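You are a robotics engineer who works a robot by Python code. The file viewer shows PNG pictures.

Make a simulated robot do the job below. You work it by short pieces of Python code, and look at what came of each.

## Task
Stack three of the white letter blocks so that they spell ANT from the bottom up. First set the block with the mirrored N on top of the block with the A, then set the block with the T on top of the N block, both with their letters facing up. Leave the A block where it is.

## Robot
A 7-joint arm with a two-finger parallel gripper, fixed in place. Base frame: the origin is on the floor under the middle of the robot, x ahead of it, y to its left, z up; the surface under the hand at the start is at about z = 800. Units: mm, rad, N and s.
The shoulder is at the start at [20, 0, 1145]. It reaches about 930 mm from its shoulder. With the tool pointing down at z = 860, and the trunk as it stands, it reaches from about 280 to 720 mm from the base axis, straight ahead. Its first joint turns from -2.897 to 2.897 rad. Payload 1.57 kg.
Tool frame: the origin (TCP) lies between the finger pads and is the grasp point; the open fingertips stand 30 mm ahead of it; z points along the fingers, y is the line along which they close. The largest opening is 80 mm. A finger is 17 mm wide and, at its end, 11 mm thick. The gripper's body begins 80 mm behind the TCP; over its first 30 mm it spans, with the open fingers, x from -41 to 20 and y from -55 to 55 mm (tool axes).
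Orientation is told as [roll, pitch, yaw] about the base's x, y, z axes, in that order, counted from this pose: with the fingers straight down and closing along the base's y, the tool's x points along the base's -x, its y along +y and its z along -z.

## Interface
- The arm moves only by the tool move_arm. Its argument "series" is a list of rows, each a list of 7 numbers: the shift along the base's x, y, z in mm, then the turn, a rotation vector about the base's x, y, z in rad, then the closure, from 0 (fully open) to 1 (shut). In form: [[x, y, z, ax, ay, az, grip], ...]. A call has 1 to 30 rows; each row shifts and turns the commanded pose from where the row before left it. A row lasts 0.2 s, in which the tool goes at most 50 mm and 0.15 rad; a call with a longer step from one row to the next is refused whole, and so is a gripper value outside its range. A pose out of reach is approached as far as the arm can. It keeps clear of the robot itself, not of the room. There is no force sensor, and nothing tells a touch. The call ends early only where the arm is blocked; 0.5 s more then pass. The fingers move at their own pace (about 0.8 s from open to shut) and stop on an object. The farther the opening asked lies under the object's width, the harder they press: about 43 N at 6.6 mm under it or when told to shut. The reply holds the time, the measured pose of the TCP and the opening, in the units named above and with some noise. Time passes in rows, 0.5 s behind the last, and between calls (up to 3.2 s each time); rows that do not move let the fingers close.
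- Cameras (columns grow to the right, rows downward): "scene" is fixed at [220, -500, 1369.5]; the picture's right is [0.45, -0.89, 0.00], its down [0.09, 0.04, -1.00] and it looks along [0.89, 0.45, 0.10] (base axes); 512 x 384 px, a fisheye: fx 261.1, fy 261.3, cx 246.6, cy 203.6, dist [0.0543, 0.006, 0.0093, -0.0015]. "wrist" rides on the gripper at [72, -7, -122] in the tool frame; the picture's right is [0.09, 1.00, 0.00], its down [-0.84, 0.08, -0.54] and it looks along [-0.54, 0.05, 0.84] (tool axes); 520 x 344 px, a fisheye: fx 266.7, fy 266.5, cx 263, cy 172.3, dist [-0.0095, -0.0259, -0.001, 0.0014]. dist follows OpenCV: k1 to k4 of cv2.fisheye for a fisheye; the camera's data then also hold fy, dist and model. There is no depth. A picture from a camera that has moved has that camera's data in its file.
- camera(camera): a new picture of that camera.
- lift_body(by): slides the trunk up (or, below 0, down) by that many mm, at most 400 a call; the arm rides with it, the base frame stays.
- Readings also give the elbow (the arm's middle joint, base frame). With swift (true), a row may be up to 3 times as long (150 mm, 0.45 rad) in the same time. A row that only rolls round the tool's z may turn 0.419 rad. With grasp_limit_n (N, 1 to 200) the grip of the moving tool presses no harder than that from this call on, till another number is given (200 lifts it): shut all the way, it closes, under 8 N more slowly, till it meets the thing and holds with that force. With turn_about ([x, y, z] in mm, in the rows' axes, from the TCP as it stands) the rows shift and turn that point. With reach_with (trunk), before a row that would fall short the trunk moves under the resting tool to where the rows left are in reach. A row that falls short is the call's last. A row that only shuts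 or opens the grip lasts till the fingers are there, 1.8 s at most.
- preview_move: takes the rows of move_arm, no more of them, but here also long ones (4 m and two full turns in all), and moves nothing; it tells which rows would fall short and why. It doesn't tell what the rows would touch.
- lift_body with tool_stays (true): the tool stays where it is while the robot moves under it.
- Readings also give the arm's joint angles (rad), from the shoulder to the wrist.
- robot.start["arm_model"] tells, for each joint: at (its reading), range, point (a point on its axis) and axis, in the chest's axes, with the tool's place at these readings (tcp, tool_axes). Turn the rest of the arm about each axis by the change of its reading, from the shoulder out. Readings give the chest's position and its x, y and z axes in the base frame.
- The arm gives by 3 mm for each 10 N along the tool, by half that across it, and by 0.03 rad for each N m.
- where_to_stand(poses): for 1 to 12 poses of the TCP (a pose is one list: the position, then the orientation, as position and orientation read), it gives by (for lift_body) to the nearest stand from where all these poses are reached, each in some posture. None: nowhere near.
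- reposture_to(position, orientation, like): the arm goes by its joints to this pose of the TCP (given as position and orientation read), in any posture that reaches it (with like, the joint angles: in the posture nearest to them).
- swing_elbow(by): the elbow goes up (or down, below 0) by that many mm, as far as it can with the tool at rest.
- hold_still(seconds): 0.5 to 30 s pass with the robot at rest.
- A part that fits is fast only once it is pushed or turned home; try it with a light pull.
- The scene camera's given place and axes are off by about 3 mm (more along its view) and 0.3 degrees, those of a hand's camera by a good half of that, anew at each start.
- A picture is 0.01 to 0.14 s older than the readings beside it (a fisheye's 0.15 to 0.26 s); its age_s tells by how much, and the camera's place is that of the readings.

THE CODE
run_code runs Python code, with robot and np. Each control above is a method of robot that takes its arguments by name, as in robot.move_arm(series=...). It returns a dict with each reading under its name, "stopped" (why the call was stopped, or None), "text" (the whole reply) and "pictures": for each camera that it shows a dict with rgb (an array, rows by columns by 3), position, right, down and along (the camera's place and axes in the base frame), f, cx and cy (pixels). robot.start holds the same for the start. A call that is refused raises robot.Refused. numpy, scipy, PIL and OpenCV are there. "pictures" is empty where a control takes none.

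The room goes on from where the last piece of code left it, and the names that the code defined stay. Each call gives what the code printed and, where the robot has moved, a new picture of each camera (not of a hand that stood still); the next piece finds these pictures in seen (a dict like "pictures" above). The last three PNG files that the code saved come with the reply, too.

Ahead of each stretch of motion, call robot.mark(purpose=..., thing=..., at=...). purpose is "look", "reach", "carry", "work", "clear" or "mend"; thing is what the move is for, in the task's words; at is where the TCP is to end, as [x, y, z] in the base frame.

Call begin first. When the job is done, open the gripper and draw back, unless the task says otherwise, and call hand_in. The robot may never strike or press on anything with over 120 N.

Request:
begin()

```text
The code runs in /workdir/runs/start0.
clock: 0.0
position: [417.5, 184.4, 1130.3]
orientation: [0.0, -0.001, 0.001]
width: 79.9
joint angles: [-0.401, 0.25, 0.038, 1.81, -0.01, 1.082, 0.445]
elbow: [133.0, 45.4, 1485.5]
trunk travel left (down, up): [-325.0, 155.0]
chest position: [-0.4, -0.0, 1145.9]
chest axes: [[1.0, 0.0, 0.0], [0.0, 1.0, 0.0], [0.0, 0.0, 1.0]]
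at 0 s; pictures: scene, wrist
```

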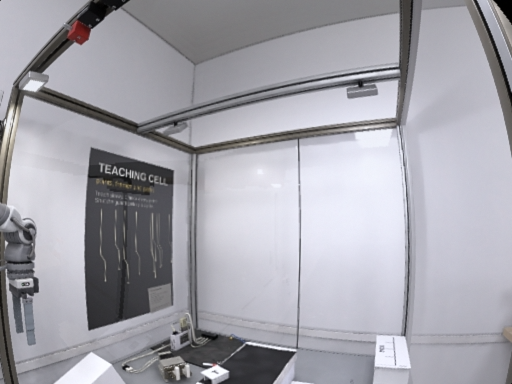

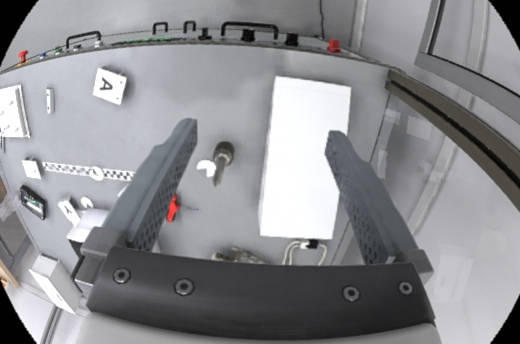

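```python
import cv2, numpy as np
from PIL import Image
print(robot.start.keys())
for k,v in robot.start.items():
    if k!='pictures': print(k, v)
for n,p in robot.start['pictures'].items():
    print(n, {k:v for k,v in p.items() if k!='rgb'})
    Image.fromarray(p['rgb']).resize((p['rgb'].shape[1]*3,p['rgb'].shape[0]*3),Image.LANCZOS).save(n+'_big.png')
```

```text
dict_keys(['stopped', 'text', 'clock', 'position', 'orientation', 'width', 'joint angles', 'elbow', 'trunk travel left (down, up)', 'chest position', 'chest axes', 'pictures', 'arm_model'])
stopped None
text clock: 0.0
position: [417.5, 184.4, 1130.3]
orientation: [0.0, -0.001, 0.001]
width: 79.9
joint angles: [-0.401, 0.25, 0.038, 1.81, -0.01, 1.082, 0.445]
elbow: [133.0, 45.4, 1485.5]
trunk travel left (down, up): [-325.0, 155.0]
chest position: [-0.4, -0.0, 1145.9]
chest axes: [[1.0, 0.0, 0.0], [0.0, 1.0, 0.0], [0.0, 0.0, 1.0]]
clock 0.0
position [417.5, 184.4, 1130.3]
orientation [0.0, -0.001, 0.001]
width 79.9
joint angles [-0.401, 0.25, 0.038, 1.81, -0.01, 1.082, 0.445]
elbow [133.0, 45.4, 1485.5]
trunk travel left (down, up) [-325.0, 155.0]
chest position [-0.4, -0.0, 1145.9]
chest axes [[1.0, 0.0, 0.0], [0.0, 1.0, 0.0], [0.0, 0.0, 1.0]]
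arm_model {'at': [-0.40195, 0.24941, 0.03927, 1.81078, -0.01117, 1.08176, 0.44523], 'range': [[-2.86234, 2.86234], [-1.46608, 2.05949], [-2.56563, 2.56563], [0.03491, 2.56563], [-2.86234, 2.86234], [-2.00713, 2.00713], [-3.00197, 3.00197]], 'point': [[20.0, 0.0, -140.0], [20.0, 0.0, 0.0], [44.5, 10.4, 104.7], [131.7, 48.9, 340.4], [233.1, 96.9, 319.5], [417.3, 184.7, 210.9], [417.3, 184.7, 140.9]], 'axis': [[0.0, 0.0, -1.0], [-0.3912, 0.9203, 0.0], [0.2271, 0.0965, 0.9691], [-0.4258, 0.9048, 0.0097], [0.7968, 0.38, -0.4699], [-0.4306, 0.9026, -0.0001], [0.0, -0.0001, -1.0]], 'slides': [False, False, False, False, False, False, False], 'tcp': [417.3, 184.7, -14.1], 'tool_axes': [[-1.0, 0.0002, 0.0], [0.0002, 1.0, -0.0001], [0.0, -0.0001, -1.0]]}
scene {'position': array([ 220. , -500. , 1369.5]), 'right': array([ 0.4489, -0.8936,  0.    ]), 'down': array([ 0.0887,  0.0446, -0.9951]), 'along': array([0.8892, 0.4466, 0.0993]), 'f': 261.1, 'cx': 246.6, 'cy': 203.6, 'fy': 261.3, 'dist': array([ 0.0543,  0.006 ,  0.0093, -0.0015]), 'model': 'fisheye', 'age_s': 0.188}
wrist {'position': array([ 345.6,  178.6, 1252.3]), 'right': array([-9.310e-02,  9.957e-01, -9.000e-04]), 'down': array([0.8367, 0.0787, 0.542 ]), 'along': array([ 0.5397,  0.0497, -0.8404]), 'f': 266.7, 'cx': 263.0, 'cy': 172.3, 'fy': 266.5, 'dist': array([-0.0095, -0.0259, -0.001 ,  0.0014]), 'model': 'fisheye', 'age_s': 0.2}
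at 0 s; pictures: scene_big.png, wrist_big.png
```

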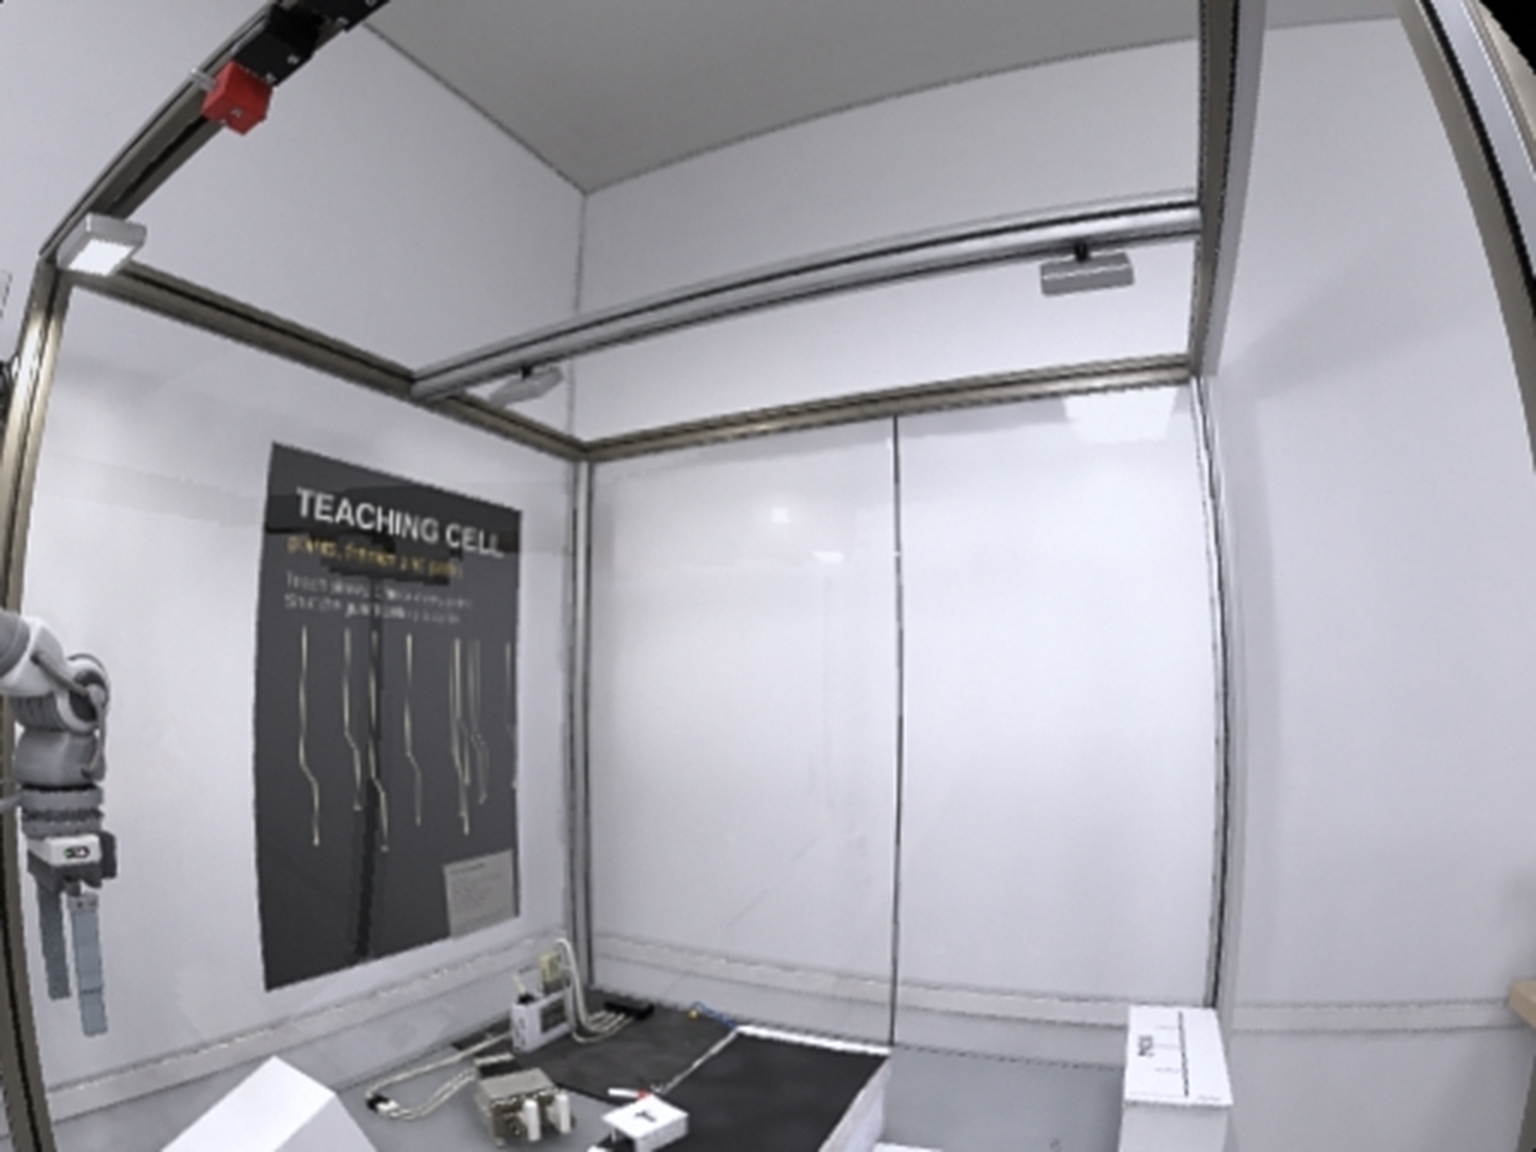

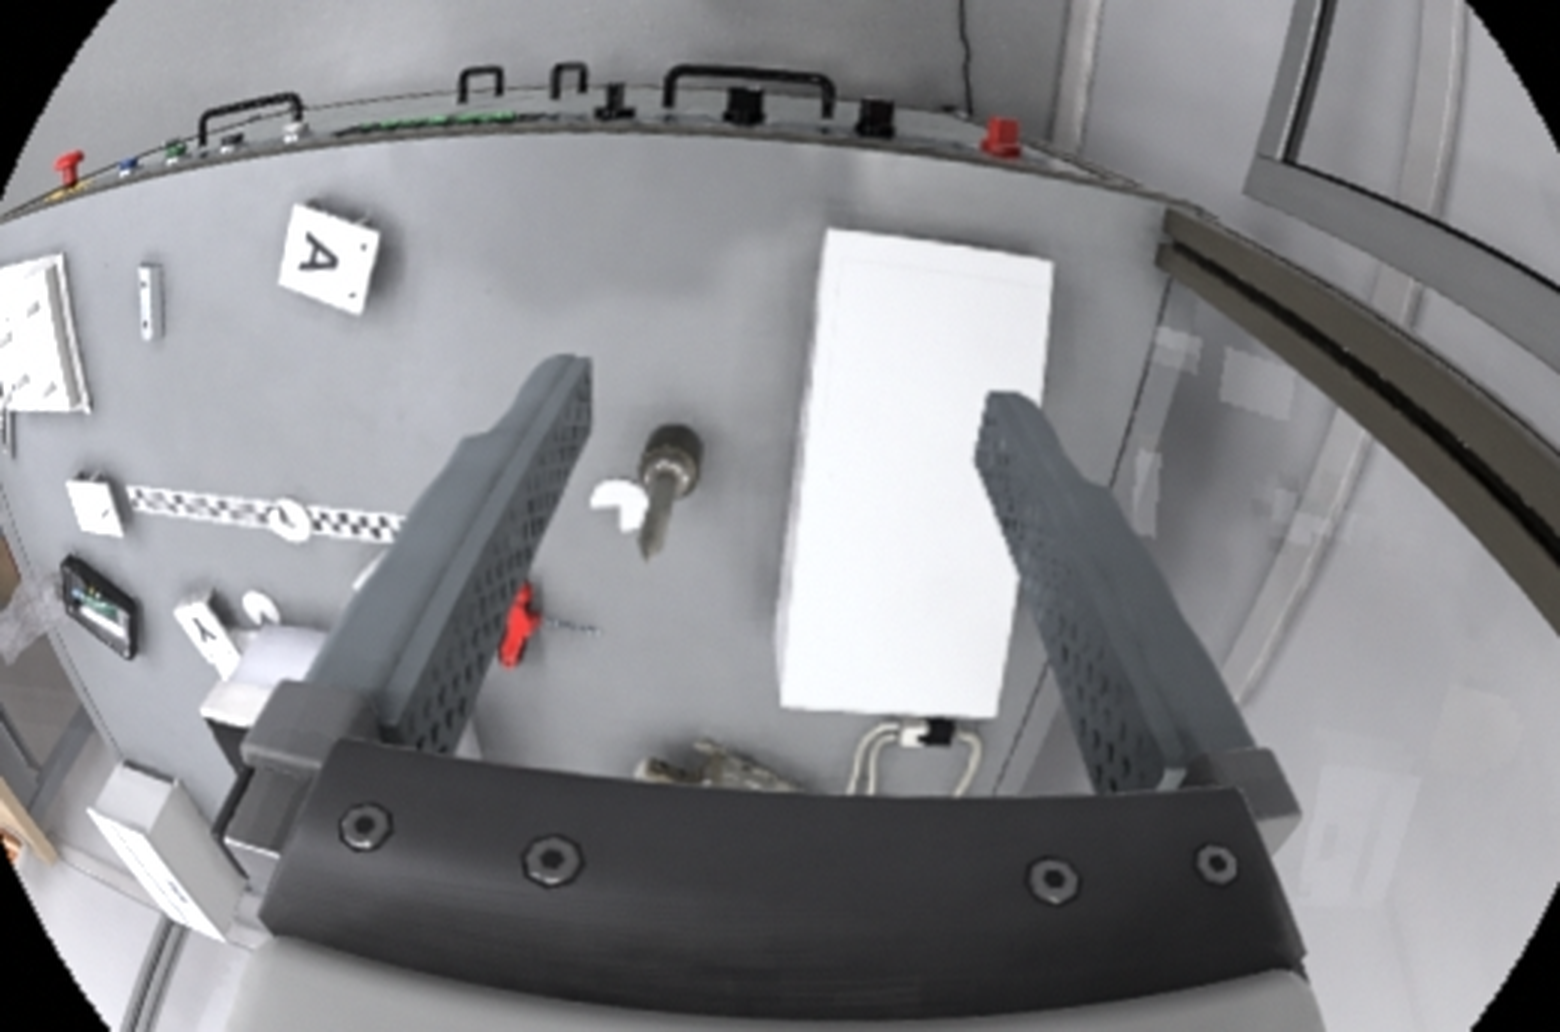

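```python
def ray(p,u,v):
    pts=np.array([[[u,v]]],float)
    K=np.array([[p['f'],0,p['cx']],[0,p['fy'],p['cy']],[0,0,1]])
    xd=(u-p['cx'])/p['f']; yd=(v-p['cy'])/p['fy']
    rd=np.hypot(xd,yd); k=p['dist']; th=rd
    for _ in range(30):
        f=th*(1+k[0]*th**2+k[1]*th**4+k[2]*th**6+k[3]*th**8)-rd
        df=1+3*k[0]*th**2+5*k[1]*th**4+7*k[2]*th**6+9*k[3]*th**8
        th-=f/df
    s=np.sin(th)/max(rd,1e-9)
    d=xd*s*np.array(p['right'])+yd*s*np.array(p['down'])+np.cos(th)*np.array(p['along'])
    return d/np.linalg.norm(d)
def hit(p,u,v,z):
    d=ray(p,u,v); o=np.array(p['position'])
    return o+d*(z-o[2])/d[2]
def proj(p,P):
    P=np.asarray(P,float); Q=P-np.array(p['position'])
    x=Q@np.array(p['right']); y=Q@np.array(p['down']); z=Q@np.array(p['along'])
    r=np.hypot(x,y); th=np.arctan2(r,z); k=p['dist']
    rd=th*(1+k[0]*th**2+k[1]*th**4+k[2]*th**6+k[3]*th**8)
    s=rd/np.maximum(r,1e-9)
    return np.stack([p['cx']+p['f']*x*s, p['cy']+p['fy']*y*s],-1)
def ortho(p,z,x0,x1,y0,y1,s=1.0,grid=50,name=None):
    # picture up = +x, left = +y
    xs=np.arange(x1,x0,-1/s); ys=np.arange(y1,y0,-1/s)
    X,Y=np.meshgrid(xs,ys,indexing='ij')
    uv=proj(p,np.stack([X,Y,np.full_like(X,z)],-1)).astype(np.float32)
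    im=cv2.remap(p['rgb'],uv[...,0],uv[...,1],cv2.INTER_CUBIC)
    im=np.ascontiguousarray(im)
    if grid:
        ov=im.copy()
        for x in np.arange(np.ceil(x0/grid)*grid,x1,grid):
            r=int(round((x1-x)*s)); cv2.line(ov,(0,r),(im.shape[1],r),(0,200,255),1); cv2.putText(im,str(int(x)),(2,r-2),0,0.45,(255,0,0),1);cv2.putText(ov,str(int(x)),(2,r-2),0,0.45,(255,0,0),1)
        for y in np.arange(np.ceil(y0/grid)*grid,y1,grid):
            c=int(round((y1-y)*s)); cv2.line(ov,(c,0),(c,im.shape[0]),(0,200,255),1); cv2.putText(im,str(int(y)),(c+2,12),0,0.45,(255,0,0),1);cv2.putText(ov,str(int(y)),(c+2,12),0,0.45,(255,0,0),1)
        im=cv2.addWeighted(im,0.7,ov,0.3,0)
    if name: Image.fromarray(im).save(name)
    return im
def crop(p,u0,u1,v0,v1,s,name):
    im=Image.fromarray(p['rgb'][v0:v1,u0:u1]).resize(((u1-u0)*s,(v1-v0)*s),Image.BICUBIC); im.save(name)
w0=robot.start['pictures']['wrist']; s0=robot.start['pictures']['scene']
ortho(w0,800,200,1100,-650,550,1.2,name='o1.png')
crop(s0,120,330,320,384,7,'c1.png')
crop(w0,0,180,50,260,6,'c2.png')
print(hit(s0,215,371,850),hit(s0,215,371,900),hit(s0,215,371,820))
```

```text
[9.62544672e+02 8.99970077e-01 8.50000000e+02] [891.0774275  -47.30984417 900.        ] [1005.42501898   29.82585863  820.        ]
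at 0 s; pictures: o1.png, c1.png, c2.png
```

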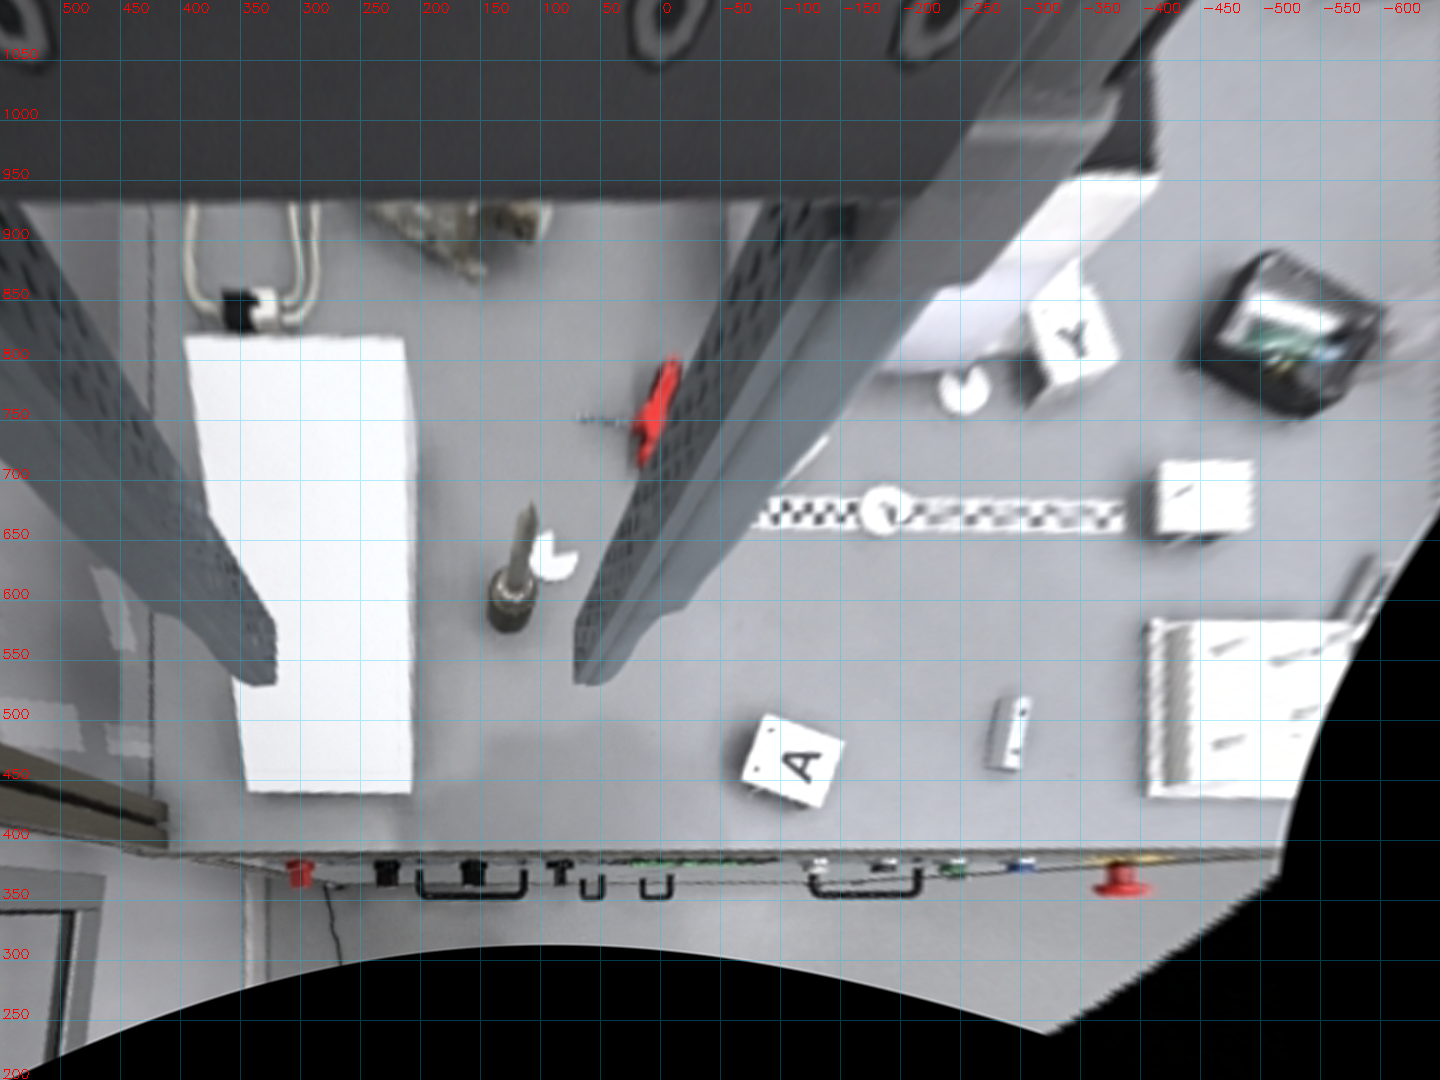

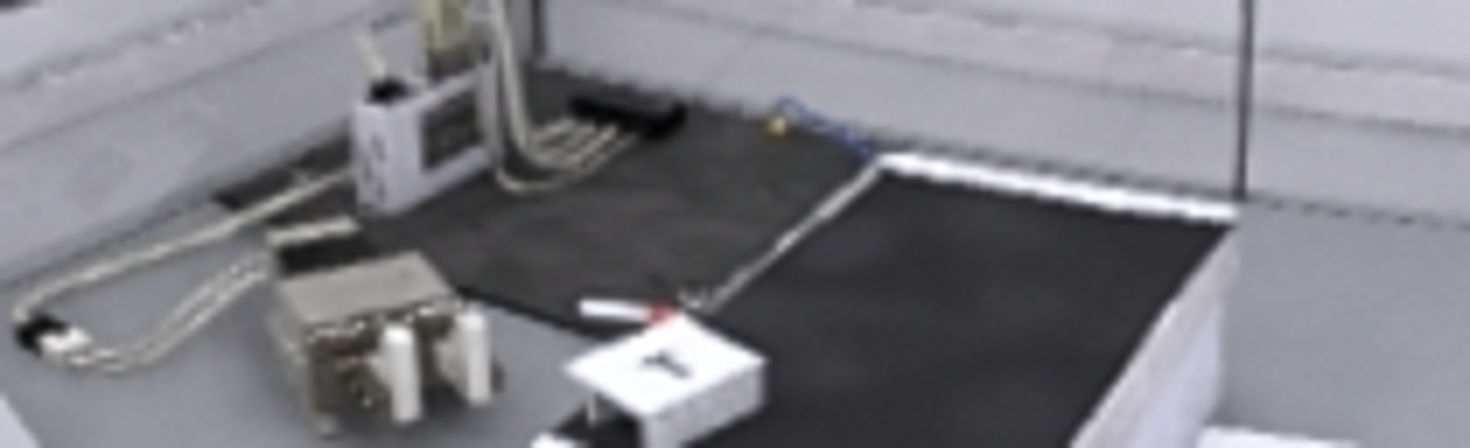

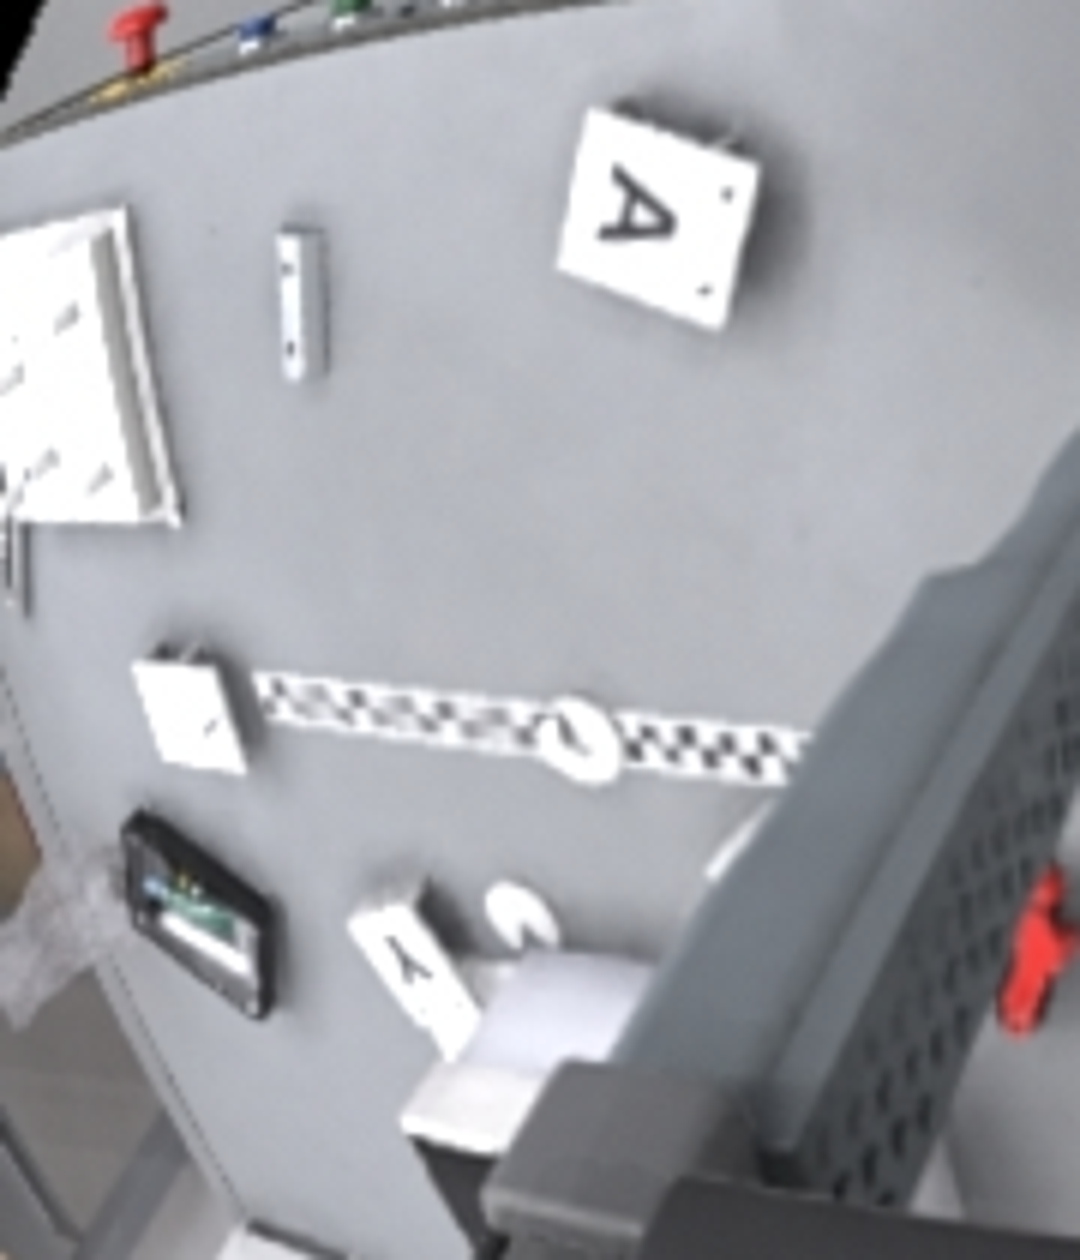

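```python
from scipy.spatial.transform import Rotation as Rot
R0=np.diag([-1.,1,-1])
cmd={'p':np.array([417.4,184.5,1130.5]),'R':Rot.identity(),'g':0.0}
def smooth_rows(way, vmax=42., wmax=0.12, g=None):
    # way: list of (pos, Rot, grip); straight legs, eased at both ends of the whole path
    P=[cmd['p']]+[np.array(w[0],float) for w in way]; Rs=[cmd['R']]+[w[1] for w in way]; G=[cmd['g']]+[w[2] for w in way]
    L=[max(np.linalg.norm(P[i+1]-P[i])/vmax,(Rs[i+1]*Rs[i].inv()).magnitude()/wmax,1e-6) for i in range(len(way))]
    T=sum(L); n=int(np.ceil(T+1))
    w=np.ones(n)
    if n>=3: w[0]=w[-1]=0.5
    s=np.concatenate([[0],np.cumsum(w)])/w.sum()*T
    C=np.concatenate([[0],np.cumsum(L)])
    rows=[];pp=P[0];pr=Rs[0]
    for t in s[1:]:
        i=min(np.searchsorted(C,t-1e-9)-1,len(L)-1); i=max(i,0); a=min((t-C[i])/L[i],1)
        p=P[i]+a*(P[i+1]-P[i]); r=Rot.from_rotvec(a*(Rs[i+1]*Rs[i].inv()).as_rotvec())*Rs[i]; gg=G[i]+a*(G[i+1]-G[i])
        rows.append([*map(float,p-pp),*map(float,(r*pr.inv()).as_rotvec()),float(np.clip(gg,0,1))]); pp=p;pr=r
    return rows
def go(way,vmax=42.,wmax=0.12,**kw):
    rows=smooth_rows(way,vmax,wmax)
    r=robot.move_arm(series=rows,**kw)
    cmd['p']=np.array(way[-1][0],float);cmd['R']=way[-1][1];cmd['g']=way[-1][2]
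    print(r['text'], 'STOPPED:',r['stopped'])
    return r
robot.mark(purpose='look',thing='letter blocks N and T',at=[510,-110,1100])
r=go([([510,-110,1100],Rot.identity(),0)])
```

```text
clock: 2.4
position: [511.4, -108.7, 1100.6]
orientation: [0.002, -0.001, 0.001]
width: 79.9
joint angles: [0.119, 0.452, -0.133, 1.609, 0.066, 1.086, -0.271]
elbow: [207.0, -26.4, 1454.1]
joints allow a turn about the tool's z of: [4.014, -3.491]
trunk travel left (down, up): [-325.0, 155.0]
chest position: [-0.5, 0.1, 1145.9]
chest axes: [[1.0, 0.0, 0.0001], [0.0, 1.0, -0.0001], [-0.0001, 0.0001, 1.0]] STOPPED: None
at 2 s; pictures: scene, wrist
```

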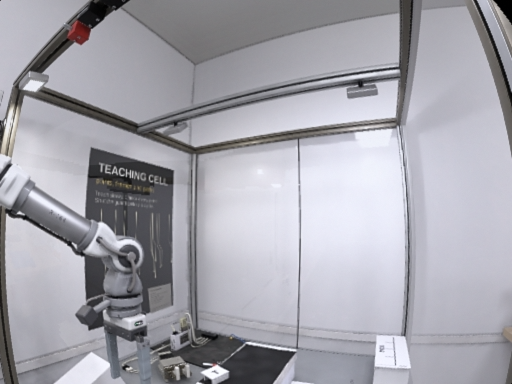

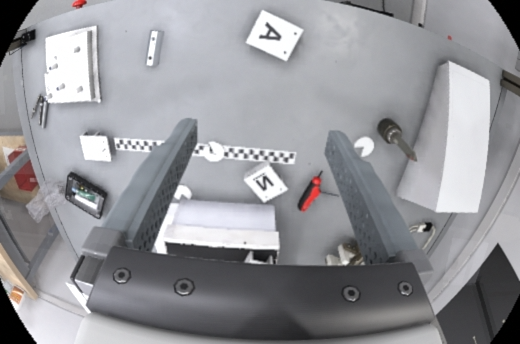

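```python
w1=robot.camera(camera='wrist')['pictures']['wrist']; s1=seen['scene']
print({k:v for k,v in w1.items() if k!='rgb'})
Image.fromarray(w1['rgb']).resize((1560,1032),Image.LANCZOS).save('wb.png')
ortho(w1,800,300,1100,-650,450,1.3,name='o1.png')
crop(w1,150,340,130,280,7,'c2.png')
```

```text
{'position': array([ 440.4, -114.8, 1220.9]), 'right': array([-9.130e-02,  9.958e-01,  2.000e-04]), 'down': array([0.8374, 0.0767, 0.5411]), 'along': array([ 0.5388,  0.0496, -0.8409]), 'f': 266.7, 'cx': 263.0, 'cy': 172.3, 'fy': 266.5, 'dist': array([-0.0095, -0.0259, -0.001 ,  0.0014]), 'model': 'fisheye', 'age_s': 0.222}
at 2 s; pictures: wb.png, o1.png, c2.png
```

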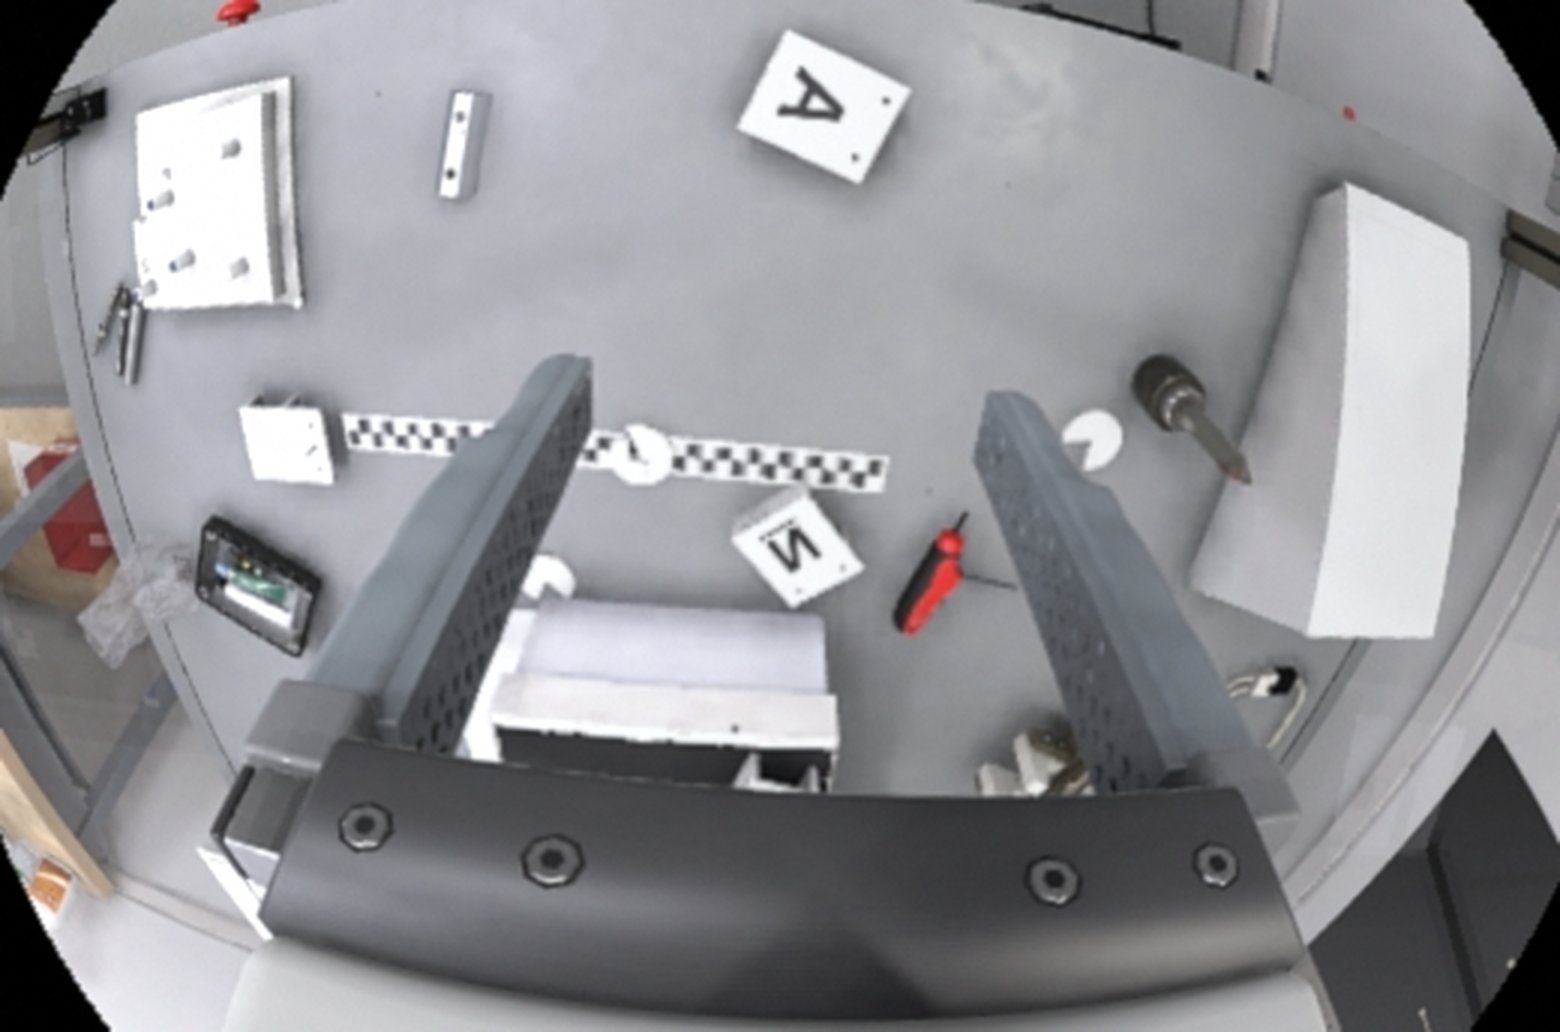

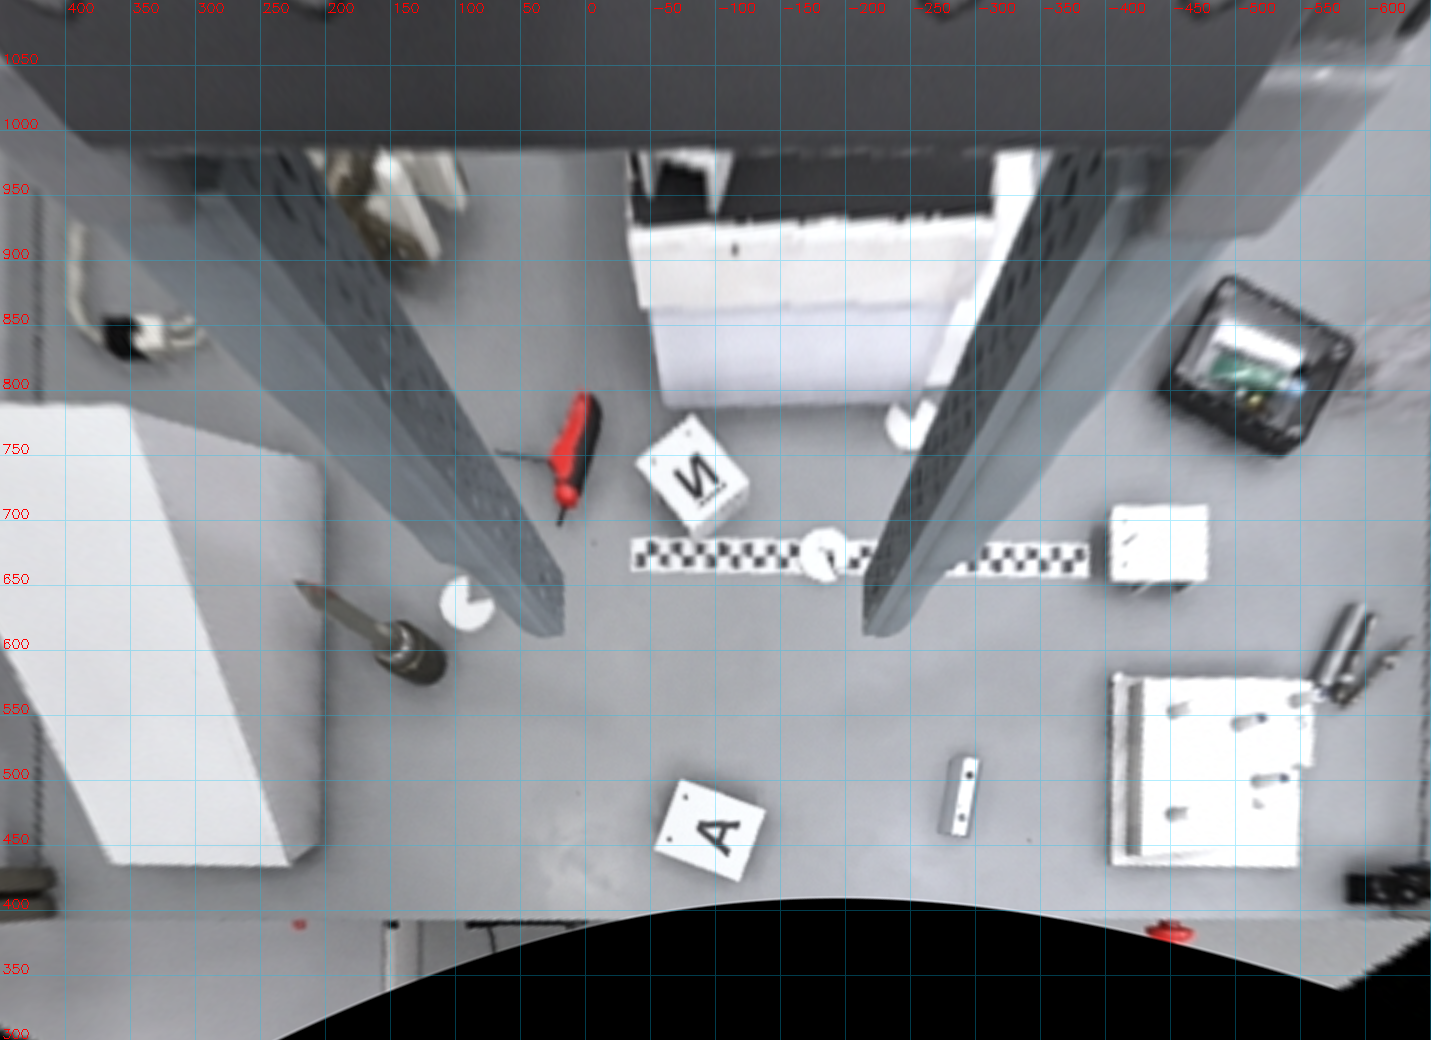

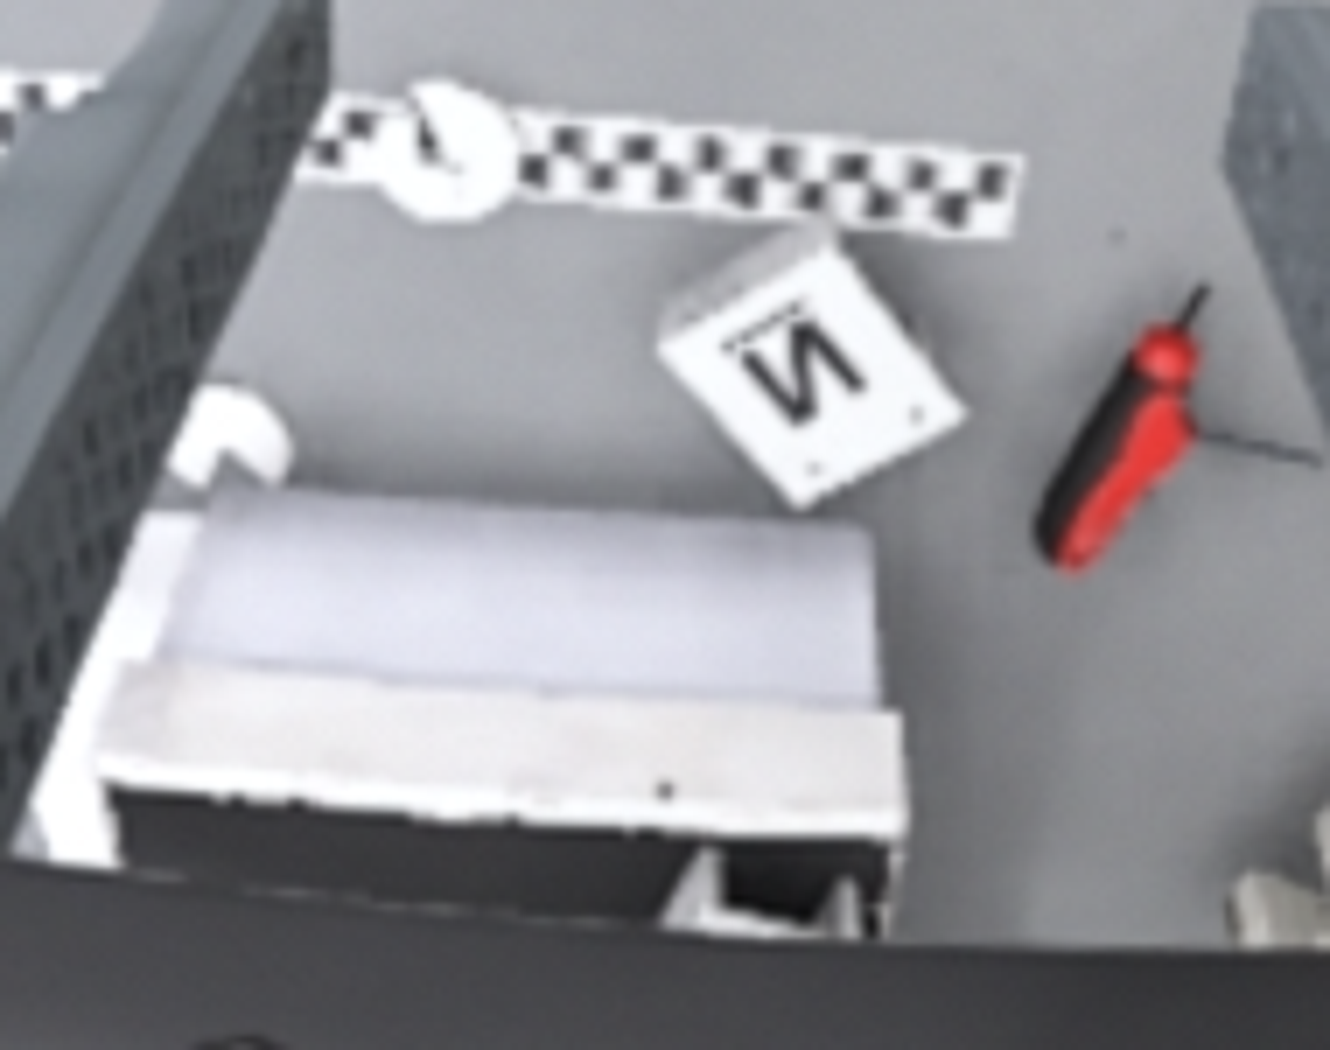

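```python
def crops(items,name):
    ims=[]
    for p,uc,vc,h,s in items:
        pad=np.pad(p['rgb'],((100,100),(100,100),(0,0)))
        im=cv2.resize(pad[vc-h+100:vc+h+100,uc-h+100:uc+h+100],None,fx=s,fy=s,interpolation=cv2.INTER_CUBIC)
        for u in range(uc-h,uc+h):
            if u%10==0:
                c=int((u-(uc-h)+0.5)*s); cv2.line(im,(c,0),(c,8),(255,0,0),1); cv2.putText(im,str(u),(c-12,22),0,0.45,(255,0,0),1)
        for v in range(vc-h,vc+h):
            if v%10==0:
                c=int((v-(vc-h)+0.5)*s); cv2.line(im,(0,c),(8,c),(255,0,0),1); cv2.putText(im,str(v),(10,c+4),0,0.45,(255,0,0),1)
        ims.append(im)
    H=max(i.shape[0] for i in ims)
    ims=[np.pad(i,((0,H-i.shape[0]),(0,0),(0,0))) for i in ims]
    Image.fromarray(np.hstack(ims)).save(name)
crops([(w0,110,86,35,10),(w1,275,36,35,10)],'c1.png')
crops([(s0,215,370,25,14),(w1,260,250,25,14)],'c2.png')
crops([(w1,96,146,25,14),(w0,32,168,25,14)],'c3.png')
```

```text
at 2 s; pictures: c1.png, c2.png, c3.png
```

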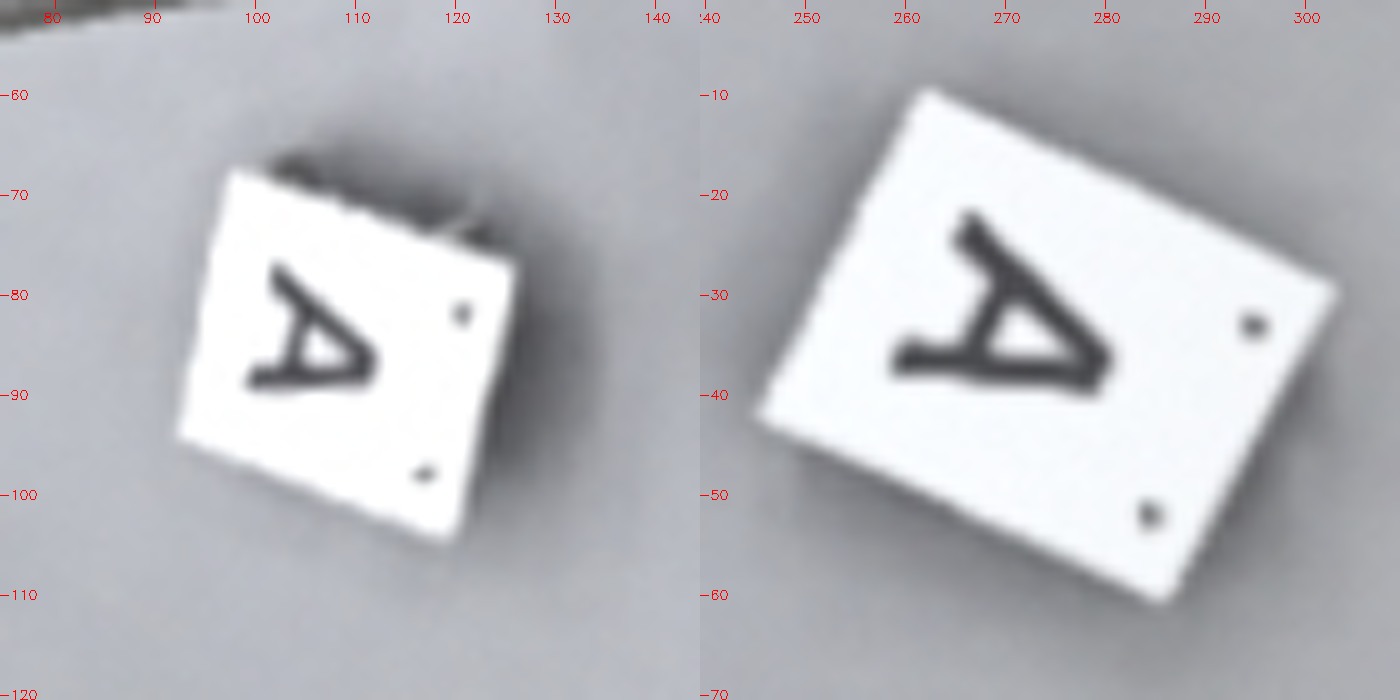

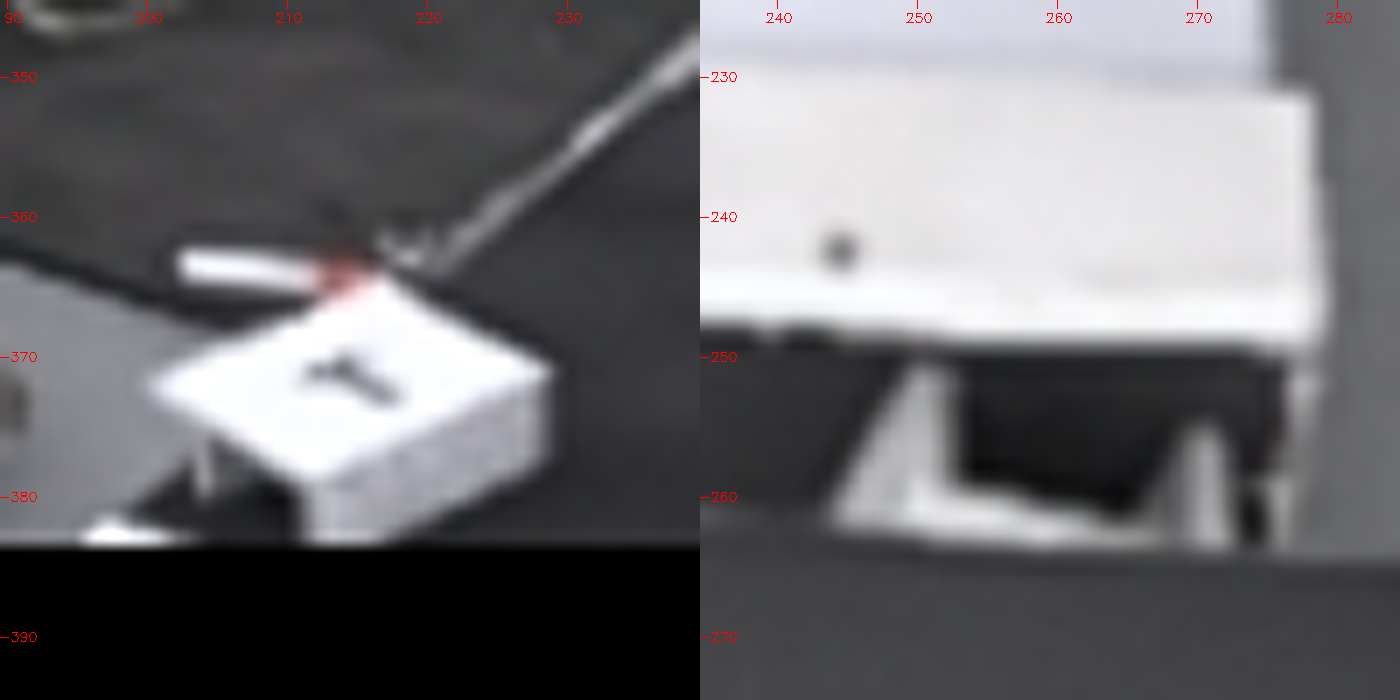

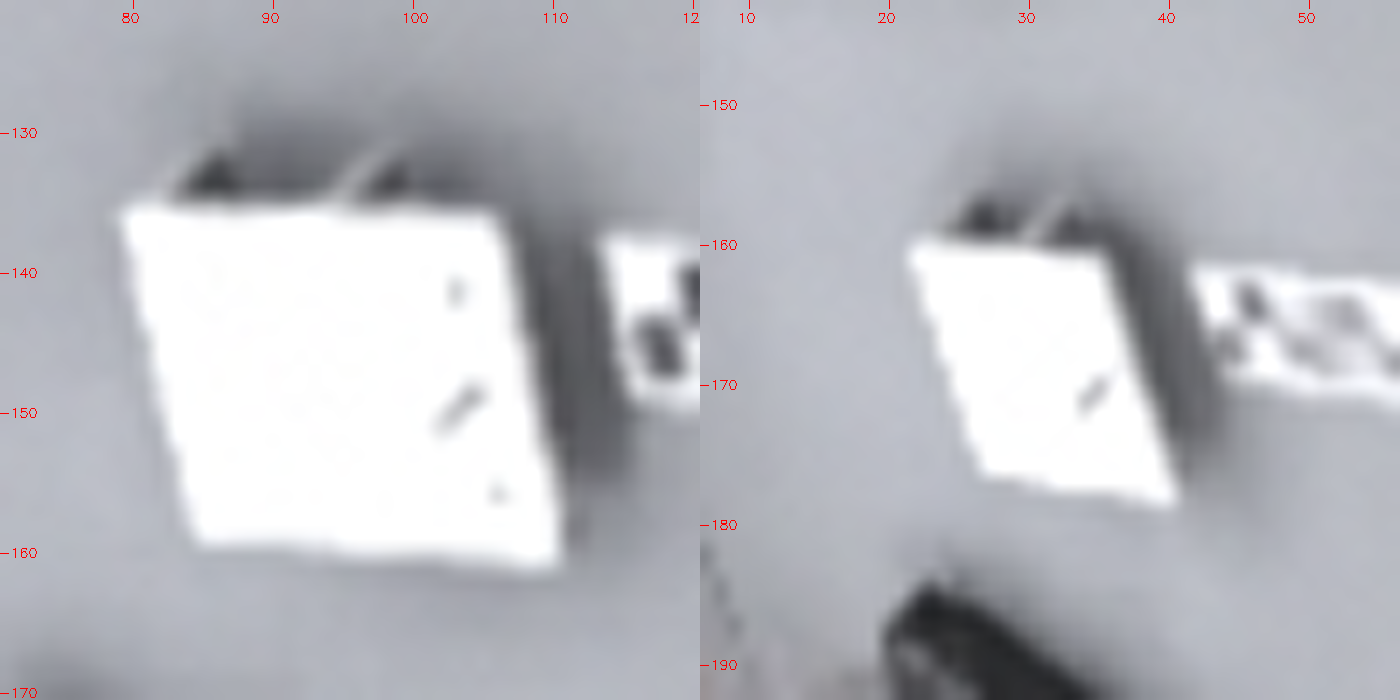

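```python
np.set_printoptions(precision=1,suppress=True)
def tri(obs):
    A=np.zeros((3,3));b=np.zeros(3);L=[]
    for p,u,v in obs:
        d=ray(p,u,v);o=np.array(p['position']);M=np.eye(3)-np.outer(d,d);A+=M;b+=M@o;L.append((M,o))
    X=np.linalg.solve(A,b)
    return X,[round(float(np.linalg.norm(M@(X-o))),1) for M,o in L]
A0=[(97.3,67.2),(126.3,76.6),(120,105.2),(92,94.2),(120.7,81.9),(116.9,97.9)]
A1=[(261.7,8.8),(303.5,29.3),(286,61.3),(244.8,42.2),(294.9,33.1),(284.6,52)]
PA=[]
for a,b in zip(A0,A1):
    X,e=tri([(w0,*a),(w1,*b)]);print(X,e);PA.append(X)
for i in range(4): print(np.linalg.norm(PA[i]-PA[(i+1)%4]))
print('blank')
B1=[(78.8,135),(106.2,135.7),(110.8,161.5),(84.5,159.3)];B0=[(21.3,159.6),(35.7,160.2),(41,178.8),(26.8,176.3)]
for a,b in zip(B0,B1): print(*tri([(w0,*a),(w1,*b)]))
print('T near corner', tri([(s0,211.5,378.8),(w1,249.5,259)]))
for z in (880,900,920,940):
    Q=[hit(s0,*q,z) for q in [(199.6,372),(211.5,378.9),(229,371),(216.5,364)]]
    print(z,*Q,[round(np.linalg.norm(Q[i]-Q[(i+1)%4]),1) for i in range(4)])
crops([(w1,265,183,28,14),(w0,32,168,20,14)],'c3.png')
```

```text
[ 422.3 -118.2  823. ] [0.1, 0.1]
[445.5 -55.5 820.3] [0.8, 0.8]
[499.3 -75.  820.5] [0.4, 0.4]
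[ 475.1 -138.   822.6] [0.1, 0.1]
[453.8 -67.4 822.5] [0.1, 0.1]
[484.5 -79.  822.4] [0.0, 0.0]
66.8872307159185
57.186488987765514
67.49193498935192
56.3961699554321
blank
[ 643.8 -461.6  819.7] [0.5, 0.5]
[ 646.6 -395.8  812.4] [0.1, 0.1]
[ 701.8 -393.8  817.2] [0.5, 0.5]
[ 698.4 -460.3  821.2] [0.1, 0.1]
T near corner (array([ 787.1, -105. ,  943.9]), [0.8, 0.8])
880 [886.   12.4 880. ] [870.2 -46.7 880. ] [943.7 -69.3 880. ] [965.   -4.9 880. ] [np.float64(61.2), np.float64(76.8), np.float64(67.8), np.float64(80.8)]
900 [858.8  -8.5 900. ] [843.7 -65.2 900. ] [914.1 -86.9 900. ] [934.5 -25.1 900. ] [np.float64(58.7), np.float64(73.7), np.float64(65.1), np.float64(77.5)]
920 [831.6 -29.5 920. ] [817.1 -83.7 920. ] [ 884.5 -104.5  920. ] [904.1 -45.4 920. ] [np.float64(56.2), np.float64(70.6), np.float64(62.3), np.float64(74.2)]
940 [804.4 -50.4 940. ] [ 790.5 -102.3  940. ] [ 855.  -122.1  940. ] [873.7 -65.6 940. ] [np.float64(53.7), np.float64(67.4), np.float64(59.5), np.float64(70.9)]
at 2 s; pictures: c3.png
```

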